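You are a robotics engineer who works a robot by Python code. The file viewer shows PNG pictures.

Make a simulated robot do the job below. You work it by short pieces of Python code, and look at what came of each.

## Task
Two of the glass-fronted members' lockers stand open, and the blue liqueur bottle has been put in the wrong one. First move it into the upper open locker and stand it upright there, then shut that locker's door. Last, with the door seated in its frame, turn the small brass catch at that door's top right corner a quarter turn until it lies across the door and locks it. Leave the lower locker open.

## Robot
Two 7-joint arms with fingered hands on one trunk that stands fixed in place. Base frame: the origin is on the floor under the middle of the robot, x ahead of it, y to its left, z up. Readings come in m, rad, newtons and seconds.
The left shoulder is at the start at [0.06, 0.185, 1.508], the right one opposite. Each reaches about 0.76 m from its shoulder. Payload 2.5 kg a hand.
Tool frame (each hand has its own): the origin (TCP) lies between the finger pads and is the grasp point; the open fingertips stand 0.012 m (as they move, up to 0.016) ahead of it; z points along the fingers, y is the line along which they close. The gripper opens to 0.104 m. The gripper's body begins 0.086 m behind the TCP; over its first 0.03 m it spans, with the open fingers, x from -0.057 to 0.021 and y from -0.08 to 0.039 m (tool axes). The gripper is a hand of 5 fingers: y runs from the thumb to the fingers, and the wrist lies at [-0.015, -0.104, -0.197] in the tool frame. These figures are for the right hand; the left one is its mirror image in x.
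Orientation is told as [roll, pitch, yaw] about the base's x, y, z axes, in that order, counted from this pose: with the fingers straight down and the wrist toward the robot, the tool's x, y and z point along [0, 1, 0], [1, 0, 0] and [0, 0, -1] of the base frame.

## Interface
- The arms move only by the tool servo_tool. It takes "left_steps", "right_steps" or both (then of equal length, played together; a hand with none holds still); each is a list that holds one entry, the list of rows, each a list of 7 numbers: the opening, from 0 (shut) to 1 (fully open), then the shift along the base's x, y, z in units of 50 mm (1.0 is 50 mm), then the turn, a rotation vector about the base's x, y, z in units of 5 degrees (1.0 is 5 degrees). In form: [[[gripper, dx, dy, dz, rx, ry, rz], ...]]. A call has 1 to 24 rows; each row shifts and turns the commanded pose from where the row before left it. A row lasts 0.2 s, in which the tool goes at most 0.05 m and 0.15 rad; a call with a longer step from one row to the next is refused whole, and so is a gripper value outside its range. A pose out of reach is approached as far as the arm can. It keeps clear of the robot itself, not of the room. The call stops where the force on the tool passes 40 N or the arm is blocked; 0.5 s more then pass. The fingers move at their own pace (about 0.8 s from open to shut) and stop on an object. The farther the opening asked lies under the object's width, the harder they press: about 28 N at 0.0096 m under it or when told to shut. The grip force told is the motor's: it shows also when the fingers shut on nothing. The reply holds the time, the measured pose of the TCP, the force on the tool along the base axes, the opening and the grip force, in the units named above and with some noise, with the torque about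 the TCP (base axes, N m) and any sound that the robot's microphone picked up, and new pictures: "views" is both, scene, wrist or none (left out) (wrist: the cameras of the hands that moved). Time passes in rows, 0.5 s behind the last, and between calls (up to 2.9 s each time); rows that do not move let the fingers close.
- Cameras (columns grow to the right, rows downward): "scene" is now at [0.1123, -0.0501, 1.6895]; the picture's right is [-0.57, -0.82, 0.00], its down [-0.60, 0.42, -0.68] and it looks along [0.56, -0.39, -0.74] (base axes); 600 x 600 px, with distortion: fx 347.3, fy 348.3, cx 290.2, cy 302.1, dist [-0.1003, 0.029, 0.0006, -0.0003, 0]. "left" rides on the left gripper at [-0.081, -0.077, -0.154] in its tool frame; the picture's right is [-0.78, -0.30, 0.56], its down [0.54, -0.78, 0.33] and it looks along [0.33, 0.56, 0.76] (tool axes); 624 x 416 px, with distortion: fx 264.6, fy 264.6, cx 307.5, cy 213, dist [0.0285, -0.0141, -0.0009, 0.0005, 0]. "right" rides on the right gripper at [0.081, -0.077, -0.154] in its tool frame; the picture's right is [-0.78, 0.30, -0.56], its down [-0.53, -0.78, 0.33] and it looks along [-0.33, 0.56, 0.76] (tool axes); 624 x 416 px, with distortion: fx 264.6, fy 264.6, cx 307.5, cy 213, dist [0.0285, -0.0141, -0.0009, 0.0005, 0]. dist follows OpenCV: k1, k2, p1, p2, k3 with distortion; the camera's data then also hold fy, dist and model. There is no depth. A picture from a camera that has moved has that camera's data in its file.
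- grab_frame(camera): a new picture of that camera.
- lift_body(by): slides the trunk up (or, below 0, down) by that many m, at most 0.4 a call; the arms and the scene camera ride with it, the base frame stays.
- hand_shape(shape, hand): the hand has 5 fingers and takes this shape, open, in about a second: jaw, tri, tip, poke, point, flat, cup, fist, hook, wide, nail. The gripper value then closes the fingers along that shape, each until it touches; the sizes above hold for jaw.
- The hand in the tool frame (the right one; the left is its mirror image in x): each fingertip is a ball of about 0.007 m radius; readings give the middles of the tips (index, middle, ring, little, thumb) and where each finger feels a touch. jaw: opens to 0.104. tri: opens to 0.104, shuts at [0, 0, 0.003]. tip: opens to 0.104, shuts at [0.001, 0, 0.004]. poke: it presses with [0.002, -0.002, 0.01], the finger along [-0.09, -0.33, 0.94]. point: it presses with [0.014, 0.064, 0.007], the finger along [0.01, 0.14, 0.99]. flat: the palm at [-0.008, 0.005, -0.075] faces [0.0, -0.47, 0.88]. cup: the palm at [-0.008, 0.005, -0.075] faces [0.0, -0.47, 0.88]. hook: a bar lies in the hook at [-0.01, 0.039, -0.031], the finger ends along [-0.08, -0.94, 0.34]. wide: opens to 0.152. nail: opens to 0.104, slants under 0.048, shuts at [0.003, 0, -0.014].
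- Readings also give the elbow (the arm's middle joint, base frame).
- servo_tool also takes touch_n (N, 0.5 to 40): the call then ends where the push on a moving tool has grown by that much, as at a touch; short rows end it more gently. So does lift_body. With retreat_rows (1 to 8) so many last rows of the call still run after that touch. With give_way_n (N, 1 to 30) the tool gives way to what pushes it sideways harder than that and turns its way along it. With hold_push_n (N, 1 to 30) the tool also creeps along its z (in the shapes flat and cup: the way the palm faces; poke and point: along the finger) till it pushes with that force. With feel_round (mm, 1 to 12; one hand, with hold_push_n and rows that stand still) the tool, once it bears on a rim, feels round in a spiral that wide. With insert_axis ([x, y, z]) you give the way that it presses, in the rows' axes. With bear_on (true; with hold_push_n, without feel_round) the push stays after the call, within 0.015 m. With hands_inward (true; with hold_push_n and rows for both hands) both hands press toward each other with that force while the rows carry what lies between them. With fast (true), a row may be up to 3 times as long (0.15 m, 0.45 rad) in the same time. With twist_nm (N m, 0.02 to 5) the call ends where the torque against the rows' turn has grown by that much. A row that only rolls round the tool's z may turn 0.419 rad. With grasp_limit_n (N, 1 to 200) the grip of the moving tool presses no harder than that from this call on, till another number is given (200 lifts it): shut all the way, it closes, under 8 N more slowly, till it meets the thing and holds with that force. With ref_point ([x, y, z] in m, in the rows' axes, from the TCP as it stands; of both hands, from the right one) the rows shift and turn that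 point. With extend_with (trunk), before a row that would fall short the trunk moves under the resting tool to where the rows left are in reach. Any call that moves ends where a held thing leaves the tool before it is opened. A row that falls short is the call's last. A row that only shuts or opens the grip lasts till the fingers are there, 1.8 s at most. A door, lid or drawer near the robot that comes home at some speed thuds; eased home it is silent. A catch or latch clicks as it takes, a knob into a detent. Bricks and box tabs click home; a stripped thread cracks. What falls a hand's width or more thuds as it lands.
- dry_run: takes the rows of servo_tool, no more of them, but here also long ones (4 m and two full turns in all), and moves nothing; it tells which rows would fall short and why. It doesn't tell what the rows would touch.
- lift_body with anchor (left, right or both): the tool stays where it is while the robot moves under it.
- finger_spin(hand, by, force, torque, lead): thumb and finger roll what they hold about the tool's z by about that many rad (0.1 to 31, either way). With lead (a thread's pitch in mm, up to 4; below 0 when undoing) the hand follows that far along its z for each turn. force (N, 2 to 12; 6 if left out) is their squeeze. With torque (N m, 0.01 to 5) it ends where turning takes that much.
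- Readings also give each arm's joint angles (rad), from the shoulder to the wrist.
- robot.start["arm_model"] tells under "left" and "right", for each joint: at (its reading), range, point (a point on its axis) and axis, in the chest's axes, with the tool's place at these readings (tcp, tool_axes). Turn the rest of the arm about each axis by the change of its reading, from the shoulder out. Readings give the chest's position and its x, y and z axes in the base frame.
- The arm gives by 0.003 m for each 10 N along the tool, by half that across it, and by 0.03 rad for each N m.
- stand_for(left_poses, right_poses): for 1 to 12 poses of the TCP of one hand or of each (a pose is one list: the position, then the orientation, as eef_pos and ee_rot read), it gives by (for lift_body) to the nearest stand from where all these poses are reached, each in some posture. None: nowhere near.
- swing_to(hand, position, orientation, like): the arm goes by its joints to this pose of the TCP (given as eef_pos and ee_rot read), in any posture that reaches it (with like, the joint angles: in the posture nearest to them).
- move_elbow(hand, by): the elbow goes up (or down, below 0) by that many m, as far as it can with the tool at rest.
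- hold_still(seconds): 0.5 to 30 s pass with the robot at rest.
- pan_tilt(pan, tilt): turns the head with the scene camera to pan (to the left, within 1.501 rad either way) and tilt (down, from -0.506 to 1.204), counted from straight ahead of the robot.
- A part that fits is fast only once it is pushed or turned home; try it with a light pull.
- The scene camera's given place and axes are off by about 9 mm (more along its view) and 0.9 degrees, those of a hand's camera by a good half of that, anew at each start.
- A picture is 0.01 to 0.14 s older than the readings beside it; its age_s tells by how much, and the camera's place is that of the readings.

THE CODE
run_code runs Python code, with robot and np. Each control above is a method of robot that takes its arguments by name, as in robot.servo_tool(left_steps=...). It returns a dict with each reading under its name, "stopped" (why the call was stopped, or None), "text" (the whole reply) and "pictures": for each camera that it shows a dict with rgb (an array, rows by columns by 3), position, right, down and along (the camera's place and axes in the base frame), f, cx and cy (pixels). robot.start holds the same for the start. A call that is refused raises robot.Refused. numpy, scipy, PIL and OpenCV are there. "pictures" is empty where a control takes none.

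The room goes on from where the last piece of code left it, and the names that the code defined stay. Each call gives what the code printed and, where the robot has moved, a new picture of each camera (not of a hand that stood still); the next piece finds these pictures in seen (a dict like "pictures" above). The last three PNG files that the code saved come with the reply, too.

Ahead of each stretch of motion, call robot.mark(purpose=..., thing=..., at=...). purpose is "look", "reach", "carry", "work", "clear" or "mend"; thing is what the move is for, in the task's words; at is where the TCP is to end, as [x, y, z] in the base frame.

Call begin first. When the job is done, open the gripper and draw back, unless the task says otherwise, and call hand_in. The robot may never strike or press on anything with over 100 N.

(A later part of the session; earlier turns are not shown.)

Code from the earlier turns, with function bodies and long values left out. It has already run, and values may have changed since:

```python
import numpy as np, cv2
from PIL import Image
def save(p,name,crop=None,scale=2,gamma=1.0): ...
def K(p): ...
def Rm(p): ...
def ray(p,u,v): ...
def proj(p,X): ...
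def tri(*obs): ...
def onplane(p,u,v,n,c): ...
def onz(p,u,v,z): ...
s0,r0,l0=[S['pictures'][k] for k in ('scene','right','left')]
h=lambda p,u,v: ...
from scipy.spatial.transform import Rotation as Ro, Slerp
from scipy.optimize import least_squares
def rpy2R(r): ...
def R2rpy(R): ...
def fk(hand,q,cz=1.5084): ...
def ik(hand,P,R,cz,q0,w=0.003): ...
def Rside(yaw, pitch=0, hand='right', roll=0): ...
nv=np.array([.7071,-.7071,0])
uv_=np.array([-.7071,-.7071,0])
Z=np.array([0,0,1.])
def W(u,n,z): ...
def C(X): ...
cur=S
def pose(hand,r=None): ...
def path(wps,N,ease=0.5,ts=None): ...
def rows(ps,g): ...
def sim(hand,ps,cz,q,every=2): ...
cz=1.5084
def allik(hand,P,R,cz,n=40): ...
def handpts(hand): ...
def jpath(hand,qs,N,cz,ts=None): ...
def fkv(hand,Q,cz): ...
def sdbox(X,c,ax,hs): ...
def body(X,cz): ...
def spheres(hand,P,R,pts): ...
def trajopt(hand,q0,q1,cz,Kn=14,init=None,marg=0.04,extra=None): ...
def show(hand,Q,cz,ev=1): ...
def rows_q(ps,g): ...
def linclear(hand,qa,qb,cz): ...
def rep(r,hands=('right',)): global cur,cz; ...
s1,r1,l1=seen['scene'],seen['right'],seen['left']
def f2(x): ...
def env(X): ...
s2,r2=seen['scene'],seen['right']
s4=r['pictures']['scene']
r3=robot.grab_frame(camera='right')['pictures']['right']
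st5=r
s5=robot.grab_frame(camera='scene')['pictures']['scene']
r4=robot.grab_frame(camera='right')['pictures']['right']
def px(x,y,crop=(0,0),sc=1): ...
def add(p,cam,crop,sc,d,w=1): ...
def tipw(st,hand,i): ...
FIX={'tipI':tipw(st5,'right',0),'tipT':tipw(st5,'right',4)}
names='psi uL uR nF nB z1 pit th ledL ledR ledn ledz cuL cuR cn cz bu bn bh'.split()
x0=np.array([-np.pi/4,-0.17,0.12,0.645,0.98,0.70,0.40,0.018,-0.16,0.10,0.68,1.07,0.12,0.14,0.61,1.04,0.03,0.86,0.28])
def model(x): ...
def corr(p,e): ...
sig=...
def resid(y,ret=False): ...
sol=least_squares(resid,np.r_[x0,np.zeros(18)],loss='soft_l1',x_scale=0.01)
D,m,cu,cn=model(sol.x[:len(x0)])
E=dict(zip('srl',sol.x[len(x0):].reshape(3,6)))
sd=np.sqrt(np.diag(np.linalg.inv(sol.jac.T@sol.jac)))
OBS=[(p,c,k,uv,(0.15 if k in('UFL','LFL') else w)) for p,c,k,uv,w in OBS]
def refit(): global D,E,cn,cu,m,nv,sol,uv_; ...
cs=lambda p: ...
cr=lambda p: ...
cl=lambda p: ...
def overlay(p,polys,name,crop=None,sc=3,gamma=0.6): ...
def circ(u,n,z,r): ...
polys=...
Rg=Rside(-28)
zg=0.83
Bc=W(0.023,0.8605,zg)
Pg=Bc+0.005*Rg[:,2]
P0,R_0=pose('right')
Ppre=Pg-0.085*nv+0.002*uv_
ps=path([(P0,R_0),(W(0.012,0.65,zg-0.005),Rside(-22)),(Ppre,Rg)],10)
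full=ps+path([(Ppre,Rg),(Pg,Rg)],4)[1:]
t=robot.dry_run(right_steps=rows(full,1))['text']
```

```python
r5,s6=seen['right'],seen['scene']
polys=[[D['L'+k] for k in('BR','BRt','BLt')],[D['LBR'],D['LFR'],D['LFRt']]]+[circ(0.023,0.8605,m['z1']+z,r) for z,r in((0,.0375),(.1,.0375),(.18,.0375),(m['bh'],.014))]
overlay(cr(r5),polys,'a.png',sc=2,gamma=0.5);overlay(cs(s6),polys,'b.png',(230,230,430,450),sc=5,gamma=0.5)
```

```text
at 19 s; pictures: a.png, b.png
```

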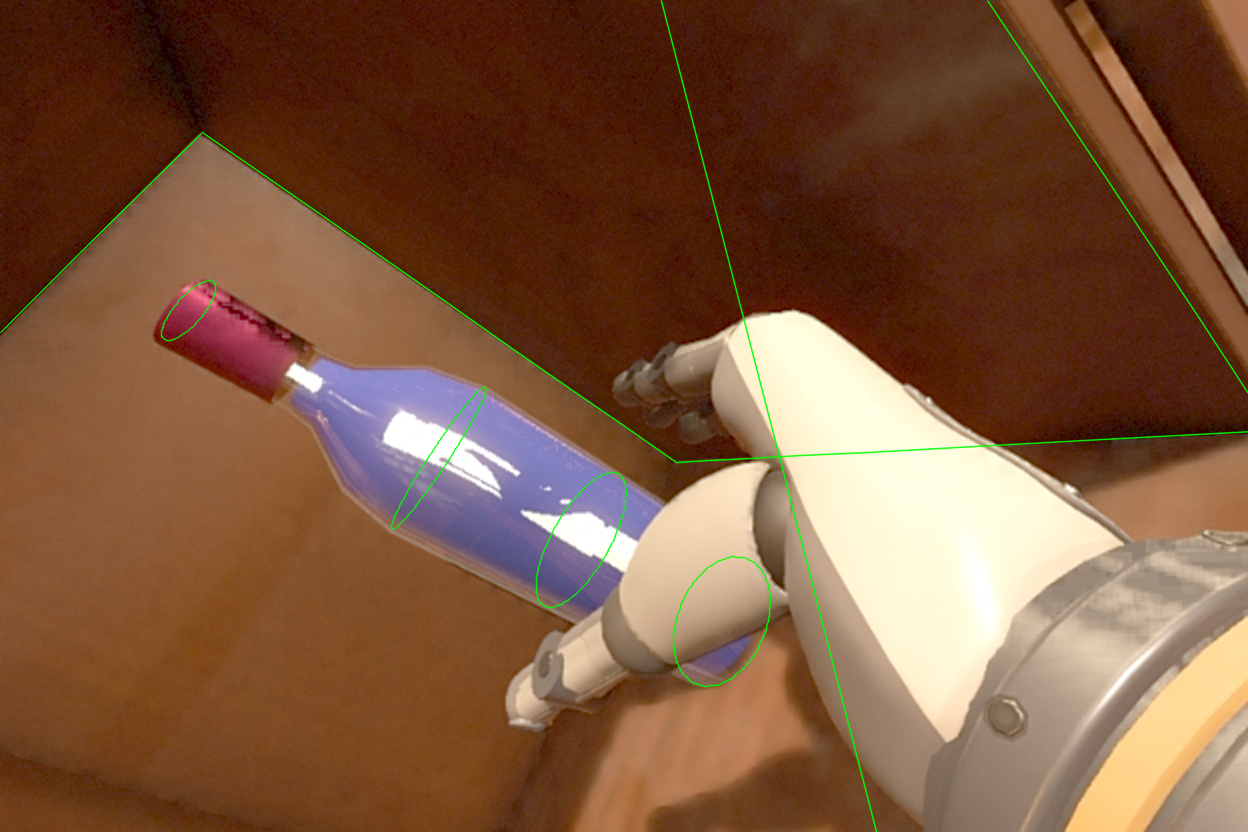

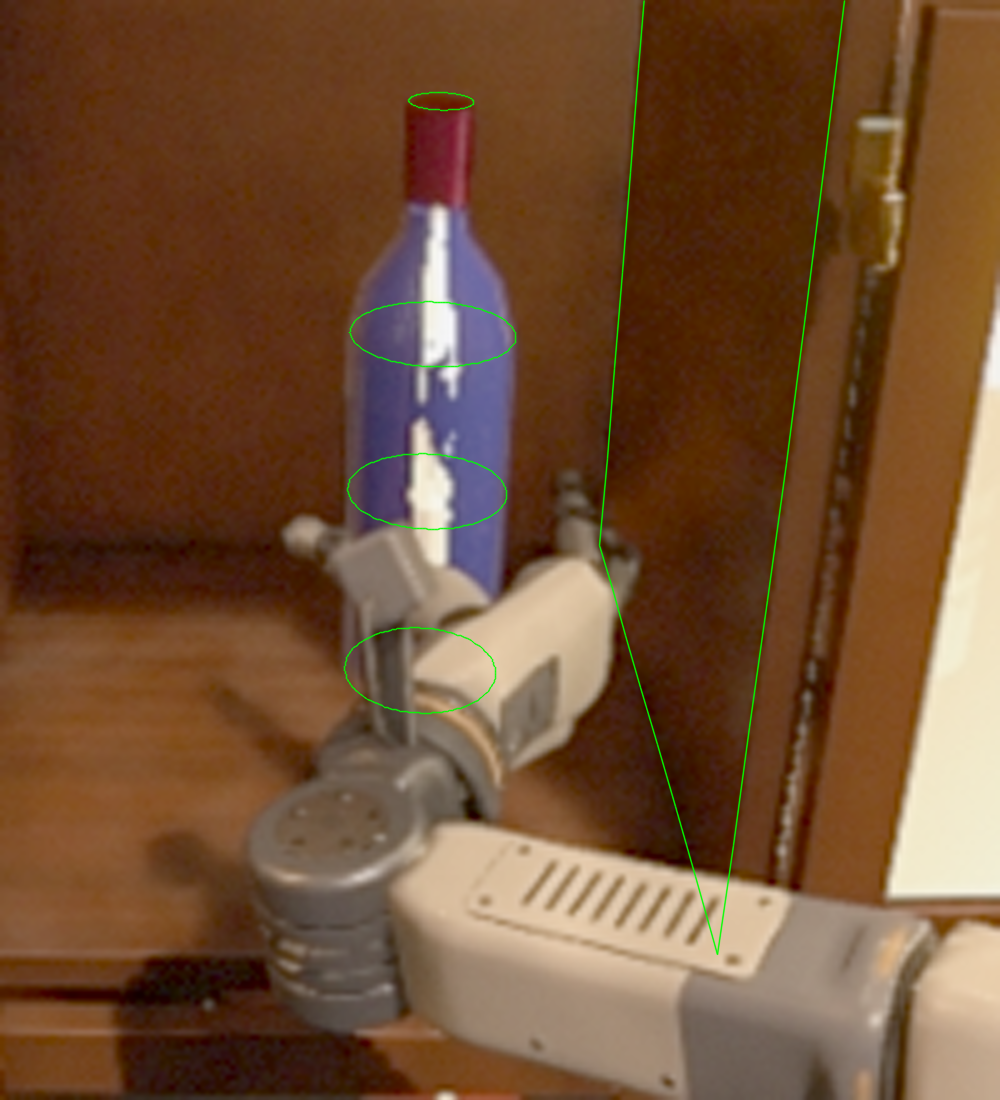

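```python
Bc=W(0.0215,0.860,zg);Pg=Bc+0.005*Rg[:,2]
ps=path([pose('right'),(Pg,Rg)],5)
rw=rows(ps,1);rw[0]+=[[0,0,0,0,0,0,0]]
robot.mark(purpose='reach',thing='blue liqueur bottle',at=Pg.tolist())
r=robot.servo_tool(right_steps=rw);rep(r);print(r['right_fingertips'])
```

```text
t 22.6 stopped: None cz 0.9589
right P [ 0.5949 -0.627   0.8293] C [0.0223 0.864  0.8293] rot [1.57, -0.007, -2.065] F [-1.1, -2.0, 0.2] T [-0.23, 0.16, 0.02] gap 0.0661 28.3 
  q [0.923, 0.826, -0.784, 0.77, 2.562, 0.948, 0.145] el [0.2212, -0.3746, 0.8572]
  right_touch : [[0.006, 0.0332, 0.003], [-0.0109, 0.0335, 0.0024], [-0.0283, 0.0337, -0.0012], [-0.043, 0.0318, -0.0265], [0.0005, -0.0391, -0.0045]]
  right joints allow a turn about the tool's z of : [2.443, -0.698]
[[0.0063, 0.039, 0.0043], [-0.0105, 0.0393, 0.0038], [-0.028, 0.0399, 0.0], [-0.0415, 0.0427, -0.0124], [0.001, -0.0434, 0.0031]]
at 23 s; pictures: scene, right
```

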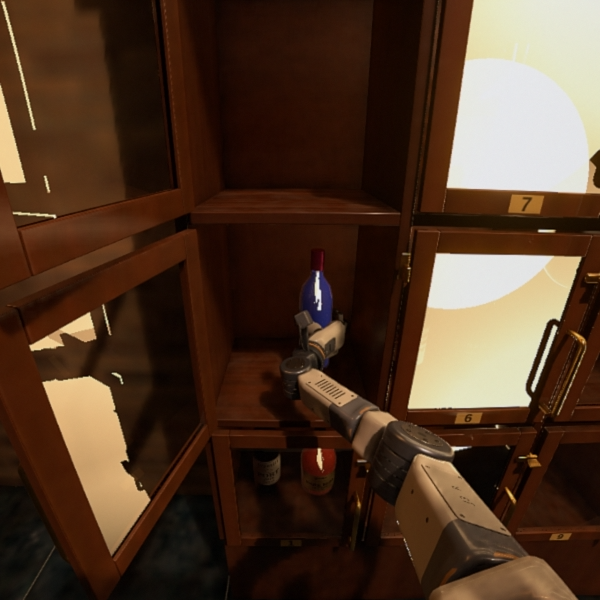

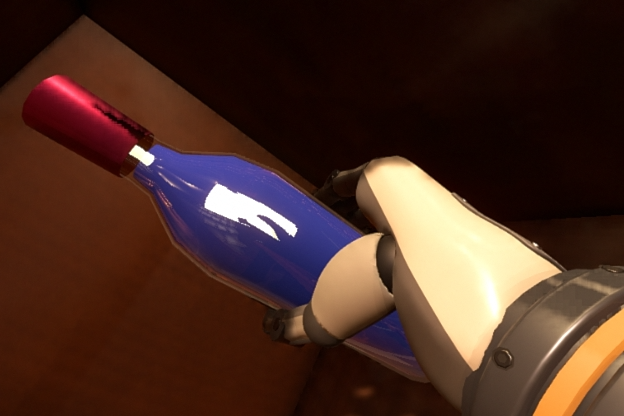

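```python
r6=seen['right'];stG=cur
Pc=Pg+0.028*Z-0.02*nv
Pout=W(-0.015,0.59,zg+0.03);Rout=Rside(-18)
ps=path([(Pg,Rg),(Pg+0.015*Z-0.002*nv,Rg),(Pc,Rg)],4)
robot.mark(purpose='carry',thing='blue liqueur bottle',at=Pout.tolist())
r=robot.servo_tool(right_steps=rows(ps,0));rep(r)
```

```text
t 24.4 stopped: None cz 0.9595
right P [ 0.5821 -0.6105  0.8587] C [0.0197 0.8433 0.8587] rot [1.572, 0.001, -2.062] F [1.1, -0.6, -11.4] T [-0.05, -0.09, -0.01] gap 0.0606 28.3 
  q [0.801, 0.892, -0.604, 1.051, 2.608, 1.059, -0.03] el [0.1982, -0.3873, 0.8475]
  right_touch : [[0.0048, 0.0353, 0.0037], [-0.0118, 0.035, 0.0024], [-0.0274, 0.0363, 0.0011], [-0.044, 0.0314, -0.0272], [-0.0007, -0.0374, -0.0064]]
  right joints allow a turn about the tool's z of : [3.316, -1.745]
at 24 s; pictures: scene, right
```

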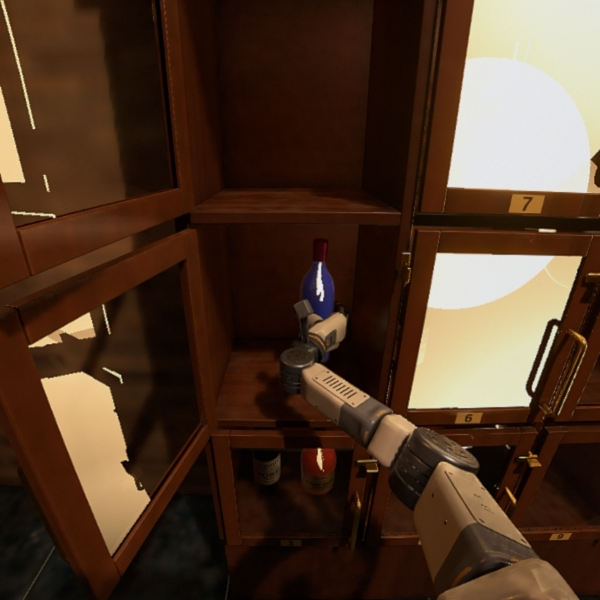

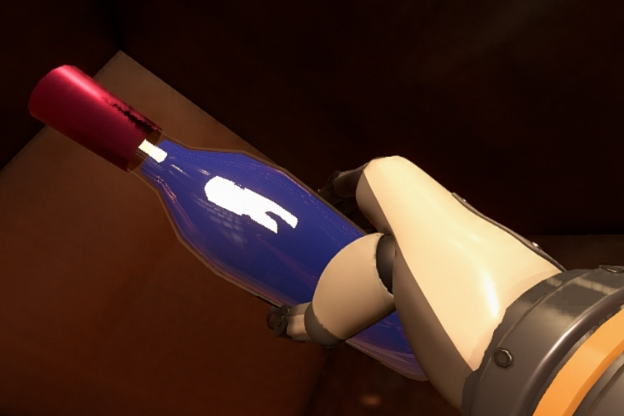

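```python
r7=seen['right']
ps=path([(Pc,Rg),(W(0.003,0.70,zg+0.03),Rside(-24)),(Pout,Rout)],11,ease=0.4)
sim('right',ps,cz,cur['right_joint angles'],3)
t=robot.dry_run(right_steps=rows(ps,0))['text'];print(t)
if t.startswith('every'):
    r=robot.servo_tool(right_steps=rows(ps,0));rep(r)
```

```text
0 [ 0.8   0.89 -0.61  1.04  2.61  1.05 -0.03] 0.0 tcp [0.02  0.845 0.858] wr [-0.022  0.626  0.843] el [0.132 0.416 0.847] d 0.48
3 [ 0.58  1.03 -0.56  1.45  2.7   1.28 -0.03] 0.0 tcp [0.014 0.786 0.859] wr [-0.022  0.565  0.844] el [0.18  0.401 0.845] d 0.423
6 [ 0.37  1.16 -0.54  1.87  2.74  1.55  0.01] 0.0 tcp [0.003 0.703 0.86 ] wr [-0.024  0.482  0.845] el [0.219 0.387 0.856] d 0.348
9 [ 0.22  1.24 -0.56  2.21  2.7   1.77  0.06] 0.0 tcp [-0.009  0.621  0.86 ] wr [-0.02   0.398  0.845] el [0.239 0.379 0.868] d 0.275
11 [ 0.19  1.24 -0.59  2.32  2.66  1.85  0.05] 0.0 tcp [-0.015  0.59   0.86 ] wr [-0.018  0.367  0.845] el [0.241 0.376 0.866] d 0.249
every row is in reach
right fingertips at the last pose, as now bent (base frame): [[0.42, -0.445, 0.865], [0.419, -0.446, 0.848], [0.416, -0.445, 0.832], [0.403, -0.443, 0.817], [0.443, -0.369, 0.859]]
t 26.9 stopped: None cz 0.9599
right P [ 0.427  -0.4076  0.8632] C [-0.014   0.5901  0.8632] rot [1.569, -0.001, -1.888] F [0.0, 0.0, -11.7] T [-0.06, -0.12, 0.0] gap 0.0596 28.4 
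  q [-0.023, 1.031, -0.278, 2.321, 2.524, 1.733, -0.168] el [0.0779, -0.4135, 0.8145]
  right_touch : [[0.0048, 0.0348, 0.003], [-0.0105, 0.0349, 0.0034], [-0.0281, 0.0353, -0.0002], [-0.0426, 0.0366, -0.0105], [-0.0003, -0.0365, -0.0073]]
  right joints allow a turn about the tool's z of : [4.887, -3.665]
at 27 s; pictures: scene, right
```

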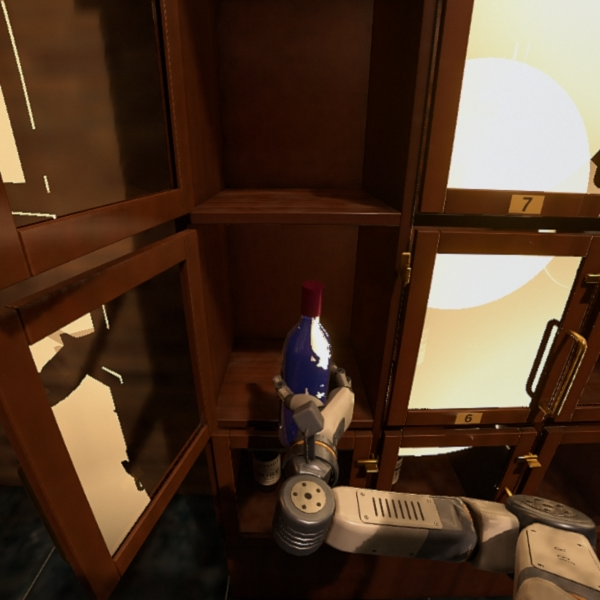

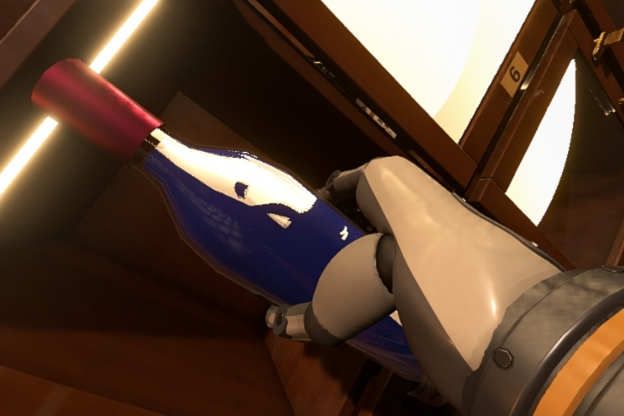

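```python
r8,s8=seen['right'],seen['scene']
P,_=pose('right')
robot.mark(purpose='carry',thing='blue liqueur bottle',at=(P+0.4*Z).tolist())
r=robot.lift_body(by=0.4);rep(r,('right','left'));st9=r
s9=robot.grab_frame(camera='scene')['pictures']['scene'];r9=robot.grab_frame(camera='right')['pictures']['right']
save(r9,'a.png',gamma=0.5);save(r6,'b.png',gamma=0.5);save(s9,'c.png',crop=(230,260,400,500),scale=5,gamma=0.5)
```

```text
t 32.2 stopped: None cz 1.3568
right P [ 0.4285 -0.4063  1.2606] C [-0.016   0.5903  1.2606] rot [1.569, 0.001, -1.888] F [0.3, -0.6, -11.2] T [-0.06, -0.09, -0.01] gap 0.0595 28.2 
  q [-0.014, 1.037, -0.279, 2.325, 2.531, 1.738, -0.171] el [0.0739, -0.4155, 1.2157]
left P [0.4682 0.129  1.236 ] C [-0.4224  0.2396  1.236 ] rot [-1.567, 0.006, 0.613] F [0.1, 0.1, -0.5] T [0.01, 0.0, 0.01] gap 0.1036 0.0 
  q [0.047, 1.052, -0.466, 2.302, -0.515, -0.538, 2.993] el [0.083, 0.4168, 1.2152]
  right_touch : [[0.0064, 0.0358, 0.0033], [-0.011, 0.0347, 0.0037], [-0.0282, 0.036, 0.0007], [-0.0428, 0.0371, -0.0112], [-0.0004, -0.0378, -0.0062]]
at 32 s; pictures: scene, right, left, a.png, b.png, c.png
```

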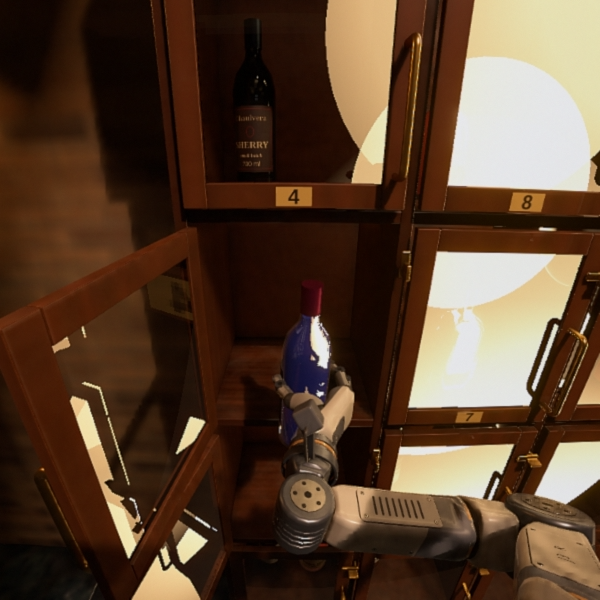

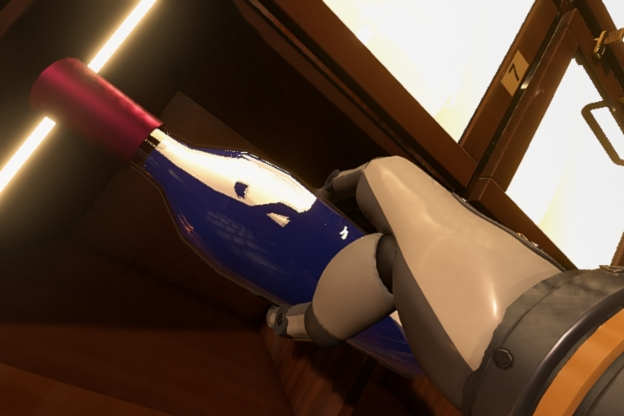

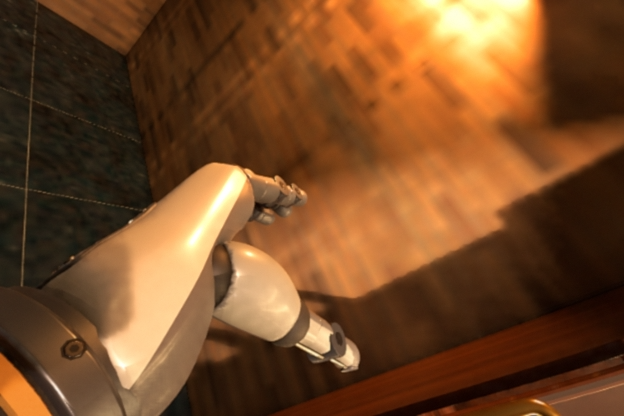

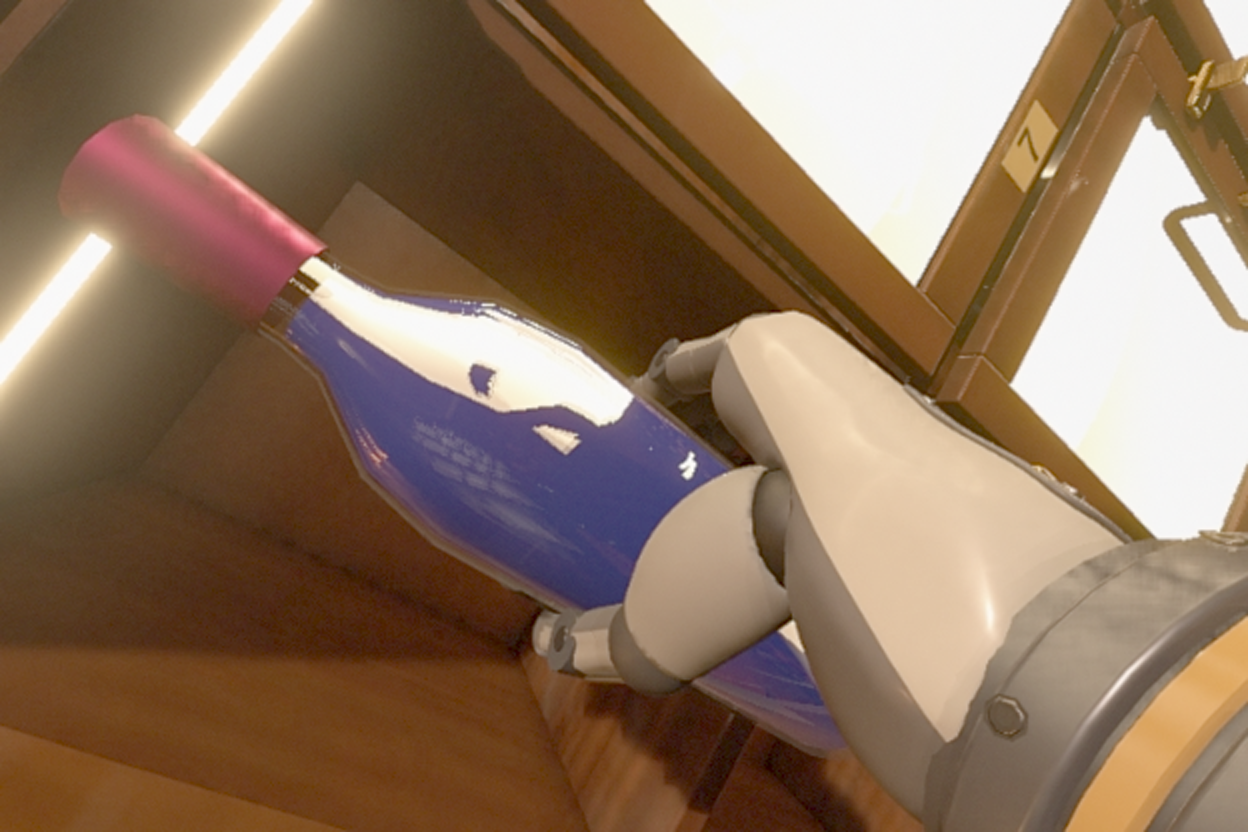

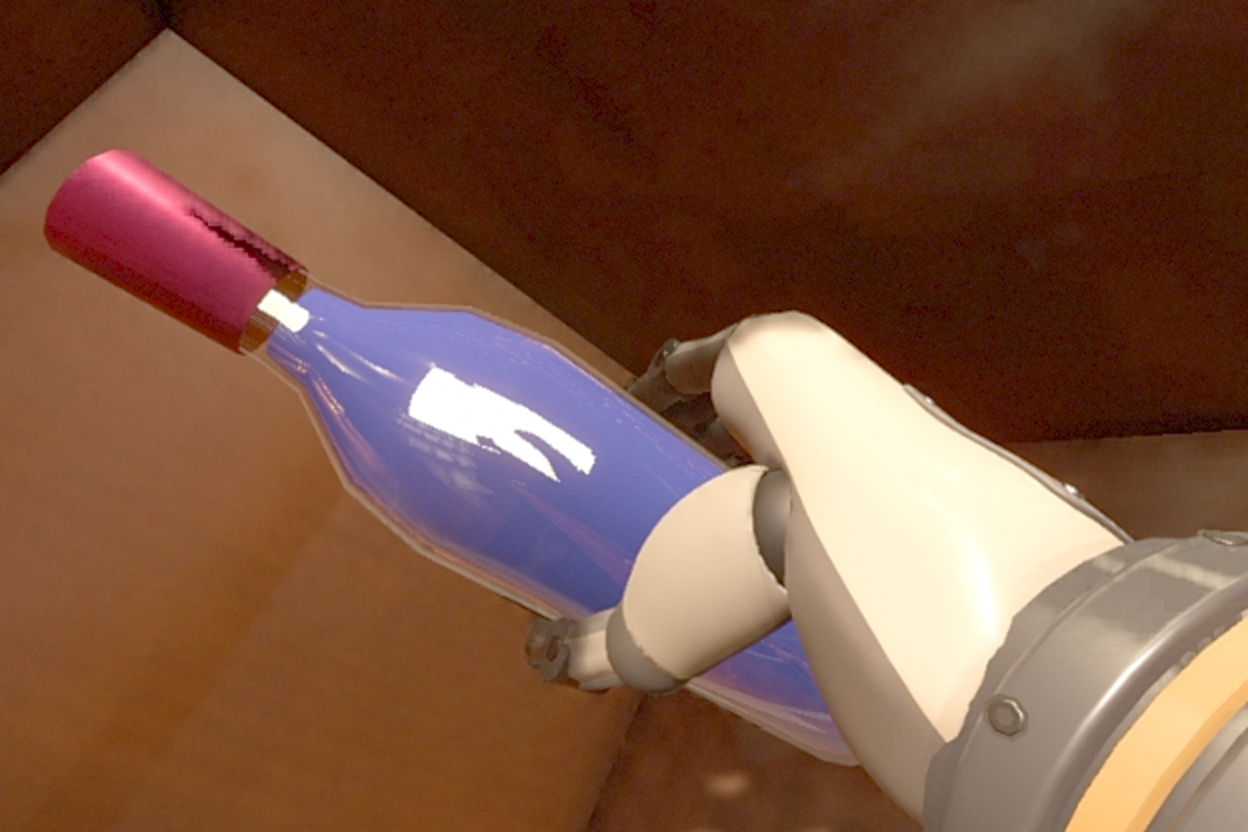

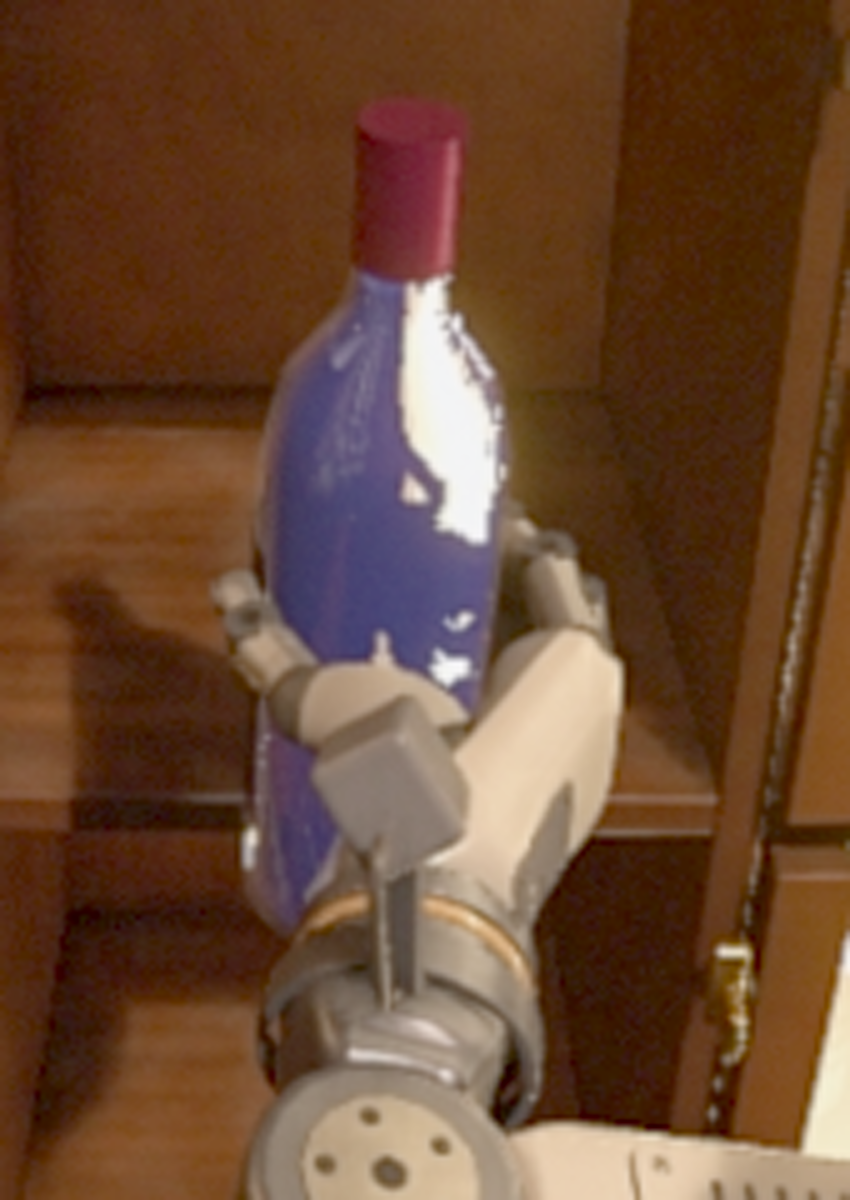

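```python
def fitaxis(obs,z0,x0_,radii=(0.038,0.0153),free=False):
    def f(x):
        c=W(x[0],x[1],z0);a=W(x[2],x[3],1);a/=np.linalg.norm(a);out=[]
        rr=x[4:6] if free else radii
        for p,uv,k in obs:
            o,d=ray(p,*uv);nn=np.cross(d,a);nn/=np.linalg.norm(nn);out.append(abs(nn@(c-o))-rr[k])
        return np.array(out)*1000
    s=least_squares(f,np.r_[x0_,radii] if free else x0_);print(s.x,np.degrees(s.x[2:4]),s.fun.round(1));return s.x
mk=lambda p,pts,k,crop=(0,0),sc=2:[(p,px(*xy,crop,sc),k) for xy in pts]
o6=mk(cr(r6),[(130,153),(298,263),(55,250),(235,350)],1)+mk(cr(r6),[(580,355),(720,462),(430,558),(545,617),(695,695),(810,755)],0)
fitaxis(o6,0.83,[0.02,0.86,0,0])
o9=mk(cr(r9),[(160,122),(322,243),(70,218),(250,322)],1)+mk(cr(r9),[(640,383),(728,462),(445,552),(560,611),(700,693),(790,742)],0)
o9s=mk(cs(s9),[(357,130),(356,260),(466,130),(456,265)],1,(230,260),5)+mk(cs(s9),[(257,520),(243,860),(508,470),(483,690)],0,(230,260),5)
fitaxis(o9,1.26,[-0.015,0.585,0,0]);xb=fitaxis(o9+o9s,1.26,[-0.015,0.585,0,0],free=True)
print(C(onplane(cs(s9),*px(411,120,(230,260),5),nv,xb[1]+0.157*xb[3])))
```

```text
[0.0221 0.8575 0.0001 0.0399] [0.0035 2.2848] [-0.5 -0.6 -0.1 -1.   1.2 -0.8  0.3  0.2  0.  -0.2]
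[-0.0121  0.5835  0.0359 -0.0234] [ 2.0585 -1.3394] [-0.4 -0.8  0.3 -2.   1.1 -0.9  1.1 -0.3  0.3 -0.4]
[-0.0124  0.5723  0.0403 -0.0949  0.0359  0.0132] [ 2.3087 -5.4359] [-1.4 -1.3  1.4 -0.6 -0.1 -1.   0.2 -0.7  0.5  0.2  0.6 -1.5  0.9  1.8 -0.2  0.2 -0.1  1.1]
[-0.0061  0.5574  1.4201]
at 32 s; pictures: none, as the robot has not moved
```

```python
P0,R_0=pose('right')
a=W(0.036,-0.066,1);a/=np.linalg.norm(a)
Rfix=Ro.from_rotvec(np.cross(a,Z)).as_matrix()
Rp=Ro.from_euler('z',-7,degrees=True).as_matrix()@Rfix@R_0
Pp=W(-0.022,0.80,1.241)
Rm_=Slerp([0,1],Ro.from_matrix([R_0,Rp]))(0.75).as_matrix()
ps=path([(P0,R_0),(W(-0.02,0.74,1.259),Rm_),(Pp,Rp)],10,ease=0.4)
t=robot.dry_run(right_steps=rows(ps,0))['text'];print(t)
if t.startswith('every'):
    robot.mark(purpose='carry',thing='blue liqueur bottle',at=(Pp-0.012*Z).tolist())
    r=robot.servo_tool(right_steps=rows(ps,0));rep(r)
    s10=robot.grab_frame(camera='scene')['pictures']['scene'];r10=robot.grab_frame(camera='right')['pictures']['right']
    polys=[circ(-0.021,0.793,1.11+z,r_) for z,r_ in((0,.038),(.1,.038),(.18,.038),(m['bh'],.015))]
    overlay(cr(r10),polys,'a.png',sc=2,gamma=0.5);overlay(cs(s10),polys,'b.png',(230,230,400,450),sc=5,gamma=0.5)
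```

```text
every row is in reach
right fingertips at the last pose, as now bent (base frame): [[0.568, -0.588, 1.247], [0.566, -0.588, 1.23], [0.561, -0.587, 1.214], [0.549, -0.582, 1.2], [0.6, -0.516, 1.24]]
t 34.7 stopped: None cz 1.359
right P [ 0.5797 -0.5486  1.2403] C [-0.0224  0.7978  1.2403] rot [1.497, 0.002, -2.006] F [-0.2, 0.6, -11.5] T [-0.03, -0.1, -0.02] gap 0.0593 28.6 
  q [0.602, 0.789, -0.354, 1.323, 2.571, 1.168, -0.264] el [0.1865, -0.372, 1.2067]
  right_touch : [[0.0051, 0.0359, 0.0033], [-0.0107, 0.0346, 0.0026], [-0.0281, 0.0361, -0.0003], [-0.043, 0.037, -0.0107], [0.0003, -0.0373, -0.0056]]
  right joints allow a turn about the tool's z of : [3.84, -6.283]
at 35 s; pictures: scene, right, a.png, b.png
```

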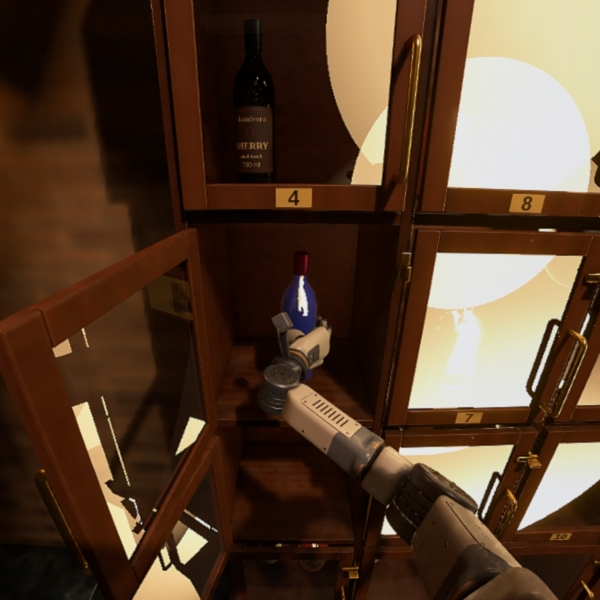

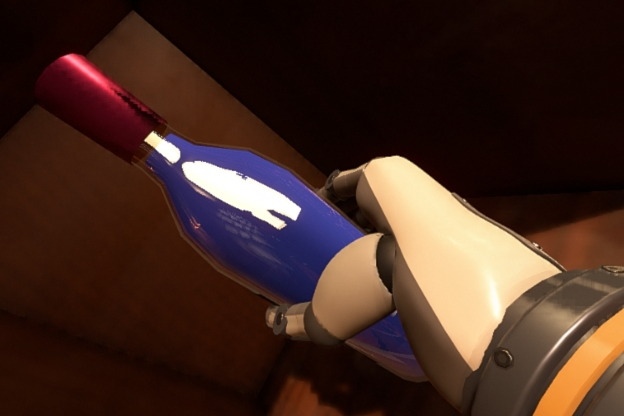

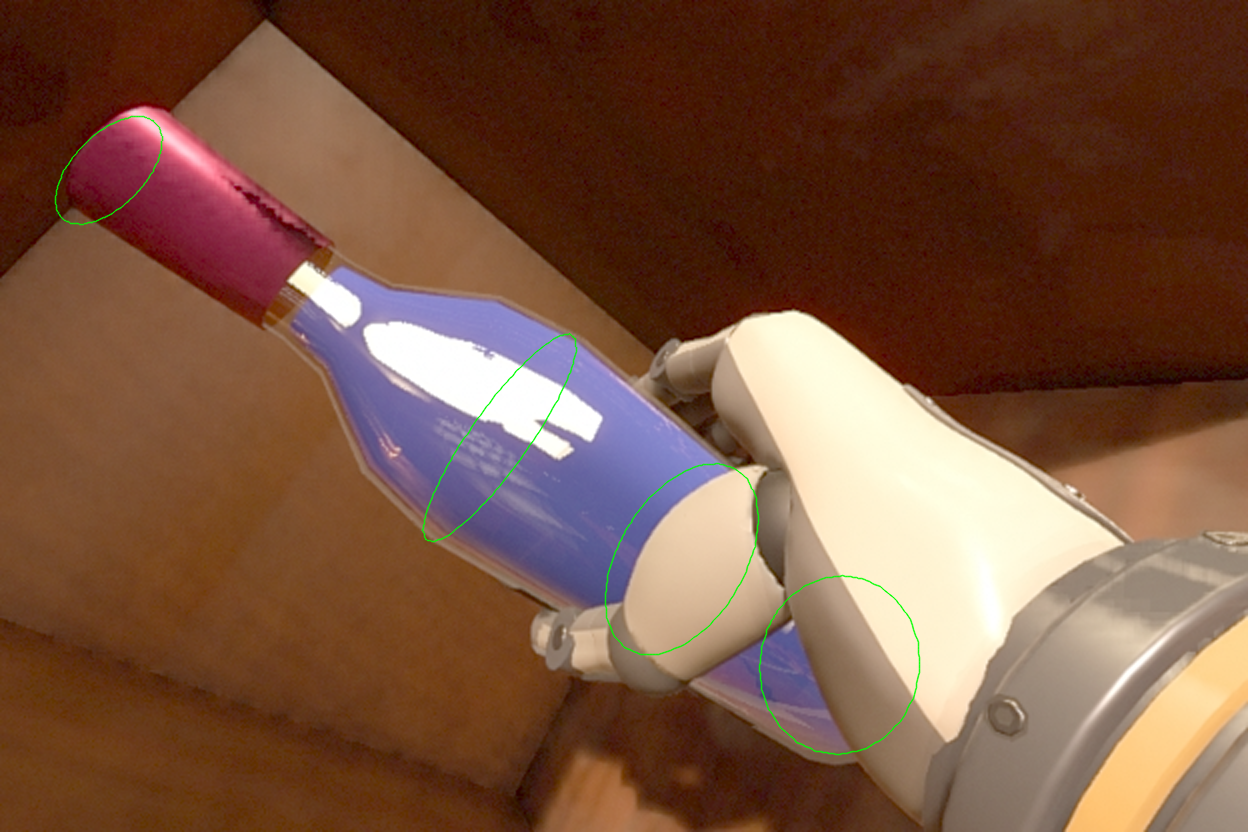

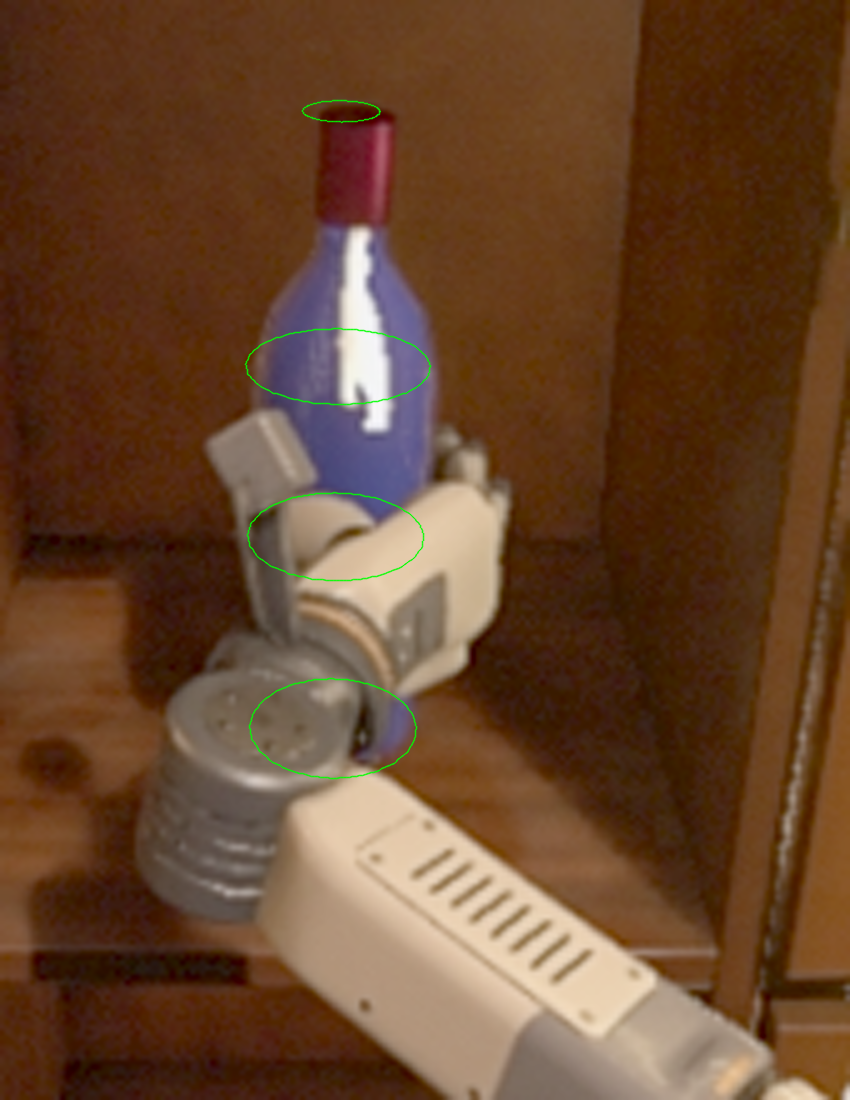

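```python
a=W(0.02,0,1);Rf=Ro.from_rotvec(np.cross(a,Z)).as_matrix()
Rp2=Rf@Rp
ps=[(Pp,Rp),(Pp-0.004*Z,Rp2)]+[(Pp-d*Z,Rp2) for d in(0.008,0.010,0.012,0.014,0.016,0.018,0.020,0.022)]
r=robot.servo_tool(right_steps=rows(ps,0),touch_n=8);rep(r)
```

```text
t 36.8 stopped: stopped in row 8 (right hand): the force on the tool changed by as much as was asked; the commanded pose now lies on the row's line, as far along as the tool got cz 1.3585
right P [ 0.581  -0.5507  1.2307] C [-0.0218  0.8002  1.2307] rot [1.492, -0.025, -2.007] F [1.6, -0.4, -4.9] T [-0.14, -0.05, 0.02] gap 0.0594 27.9 
  q [0.592, 0.78, -0.363, 1.293, 2.539, 1.148, -0.244] el [0.1865, -0.3699, 1.2079]
  right_touch : [[0.0061, 0.0356, 0.0034], [-0.0115, 0.0351, 0.0029], [-0.0278, 0.0361, -0.0012], [-0.042, 0.0373, -0.0104], [0.001, -0.0376, -0.0075]]
  right joints allow a turn about the tool's z of : [3.84, -6.283]
  stopped in row 8 (right hand) : the force on the tool changed by as much as was asked; the commanded pose now lies on the row's line, as far along as the tool got
at 37 s; pictures: scene, right
```

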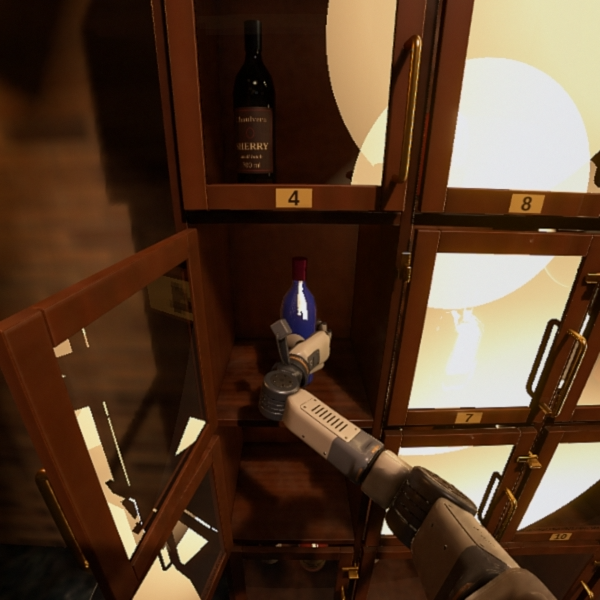

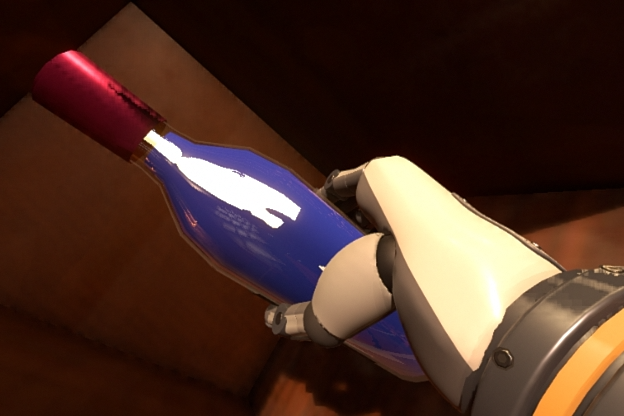

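```python
s11=seen['scene']
def avg(cam,n=6):
    ps=[robot.grab_frame(camera=cam)['pictures'][cam] for _ in range(n)]
    p=dict(ps[-1]);p['rgb']=np.mean([q['rgb'] for q in ps],0);return p
s11=avg('scene')
save(s11,'a.png',crop=(0,180,240,600),scale=3,gamma=0.55)
def tile(items,name,gamma=0.6):
    ims=[]
    for p,c,sc in items:
        im=p['rgb'][c[1]:c[3],c[0]:c[2]];ims.append(cv2.resize((255*(im/255.)**gamma).astype(np.uint8),None,fx=sc,fy=sc,interpolation=cv2.INTER_CUBIC))
    H=max(i.shape[0] for i in ims)
    Image.fromarray(np.hstack([np.pad(i,((0,H-i.shape[0]),(0,0),(0,0))) for i in ims])).save(name)
tile([(r2,(380,0,440,70),10),(s11,(385,235,435,305),10)],'b.png')
tile([(s4,(545,340,600,380),12),(r9,(574,15,624,75),12)],'c.png')
```

```text
at 37 s; pictures: a.png, b.png, c.png
```

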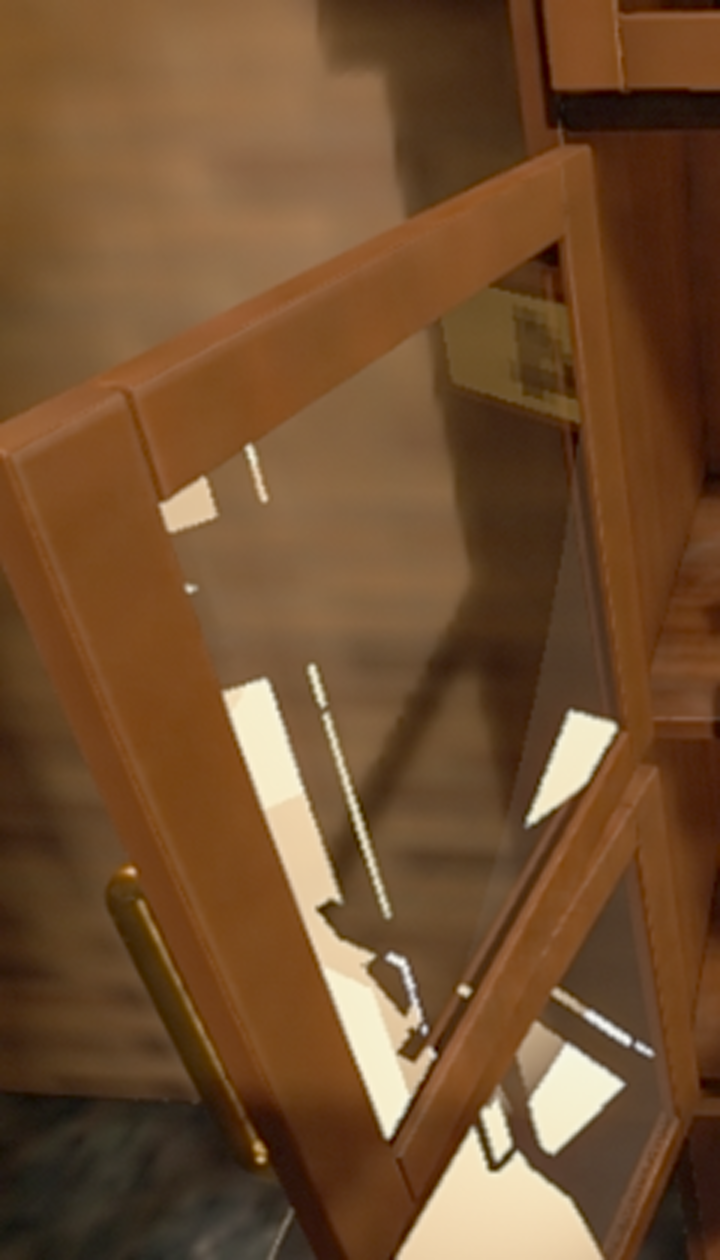

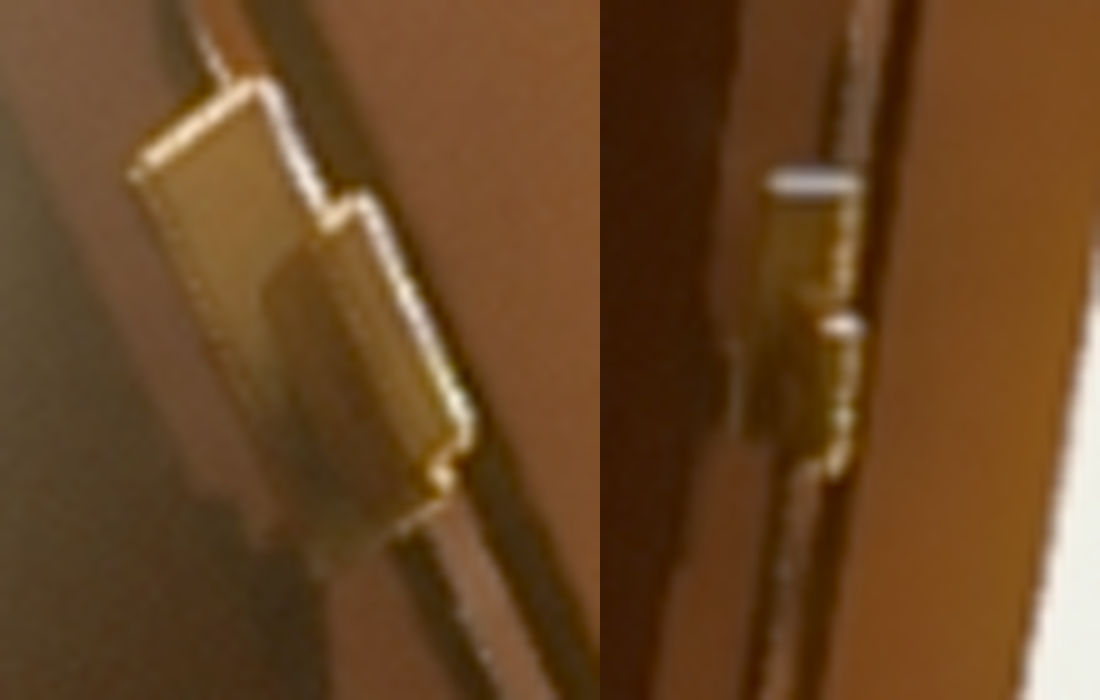

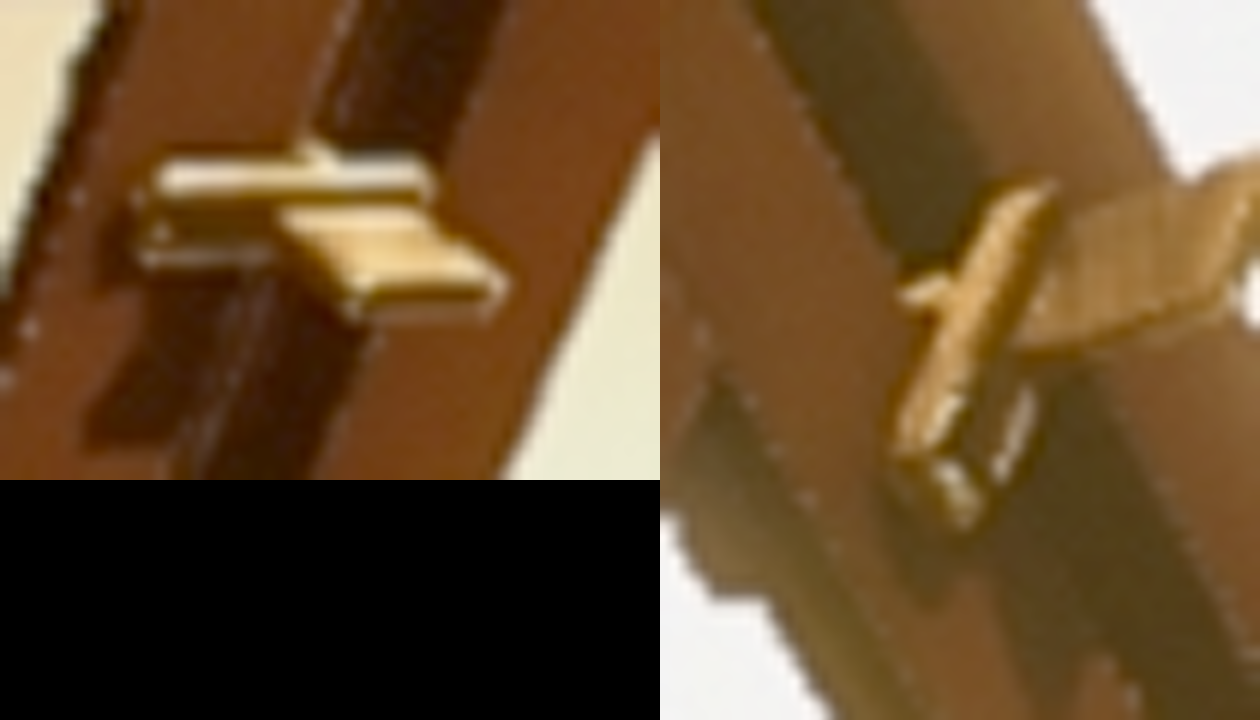

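```python
def T(name,*obs):
    X,e=tri(*obs);print(name,C(X),e);return X
a1=lambda x,y:(cr(r1),*px(x,y,(544,110),9));a2=lambda x,y:(cr(r2),*px(x,y,(380,0),10));a3=lambda x,y:(cs(s11),*px(x-600,y,(385,235),10));a0=lambda x,y:(cs(s0),*px(x,y,(400,120),5))
T('bar TL',a1(360,285),a2(130,172),a3(768,180),a0(352,313))
T('bar TR',a1(593,288),a2(265,75),a3(863,180),a0(398,318))
T('bar BR',a1(440,785),a2(452,497))
T('fin TR',a1(478,548),a2(366,192),a3(864,322),a0(378,392))
T('fin TL',a1(390,545),a2(318,225),a3(822,322))
T('fin BR',a1(405,825),a2(476,432),a3(843,475),a0(352,462))
b=lambda x,y:(cs(s11),*px(x,y,(0,180),3));H2=lambda p,x,y:(p,*px(x,y,(0,0),2))
T('door4 BL',b(551,91),H2(cs(s0),523,241),H2(cr(r0),668,153))
T('open inner hinge top',b(589,148),H2(cs(s0),545,281),H2(cr(r0),651,181),(cr(r1),290,119),(cr(r2),155,160))
T('open inner free top',b(10,457),H2(cs(s0),285,541),H2(cl(l0),742,431))
T('open outer free top',H2(cs(s0),265,535),H2(cl(l0),721,421))
T('stile joint inner top',b(133,394),H2(cs(s0),331,497),H2(cr(r0),178,12),(cr(r1),23,161))
T('glass top free',b(161,500),H2(cs(s0),355,531),H2(cr(r0),186,94),(cr(r1),44,198))
T('handle top',b(120,885),H2(cs(s0),320,697))
T('handle bot',b(255,1160),H2(cs(s0),378,806))
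for xy in((183,209),(404,211),(418,228),(388,424)): print(C(onplane(cs(s11),*xy,nv,0.641)))
```

```text
bar TL [0.1299 0.6325 1.4442] [0.0006, 0.0007, 0.0009, 0.0009]
bar TR [0.1437 0.6327 1.4441] [0.0003, 0.0006, 0.0004, 0.0008]
bar BR [0.1437 0.6341 1.4024] [0.0003, 0.0003]
fin TR [0.14   0.6144 1.4283] [0.0008, 0.0003, 0.0005, 0.001]
fin TL [0.1342 0.6127 1.4282] [0.0003, 0.0004, 0.0007]
fin BR [0.1399 0.6126 1.4055] [0.0002, 0.0007, 0.0007, 0.0009]
door4 BL [-0.1886  0.6449  1.501 ] [0.0013, 0.0012, 0.0023]
open inner hinge top [-0.1746  0.6423  1.4751] [0.0017, 0.0025, 0.0057, 0.0007, 0.0012]
open inner free top [-0.2246  0.3286  1.4752] [0.001, 0.0015, 0.0006]
open outer free top [-0.2387  0.3319  1.475 ] [0.0003, 0.0003]
stile joint inner top [-0.2226  0.3653  1.4748] [0.0034, 0.0028, 0.0074, 0.0019]
glass top free [-0.218   0.3662  1.4433] [0.0031, 0.0063, 0.0021, 0.003]
handle top [-0.2687  0.352   1.3076] [0.0002, 0.0002]
handle bot [-0.2481  0.3353  1.1891] [0.0001, 0.0001]
[-0.189   0.641   1.5036]
[0.1284 0.641  1.5027]
[0.1523 0.641  1.4786]
[0.1537 0.641  1.1059]
at 37 s; pictures: none, as the robot has not moved
```

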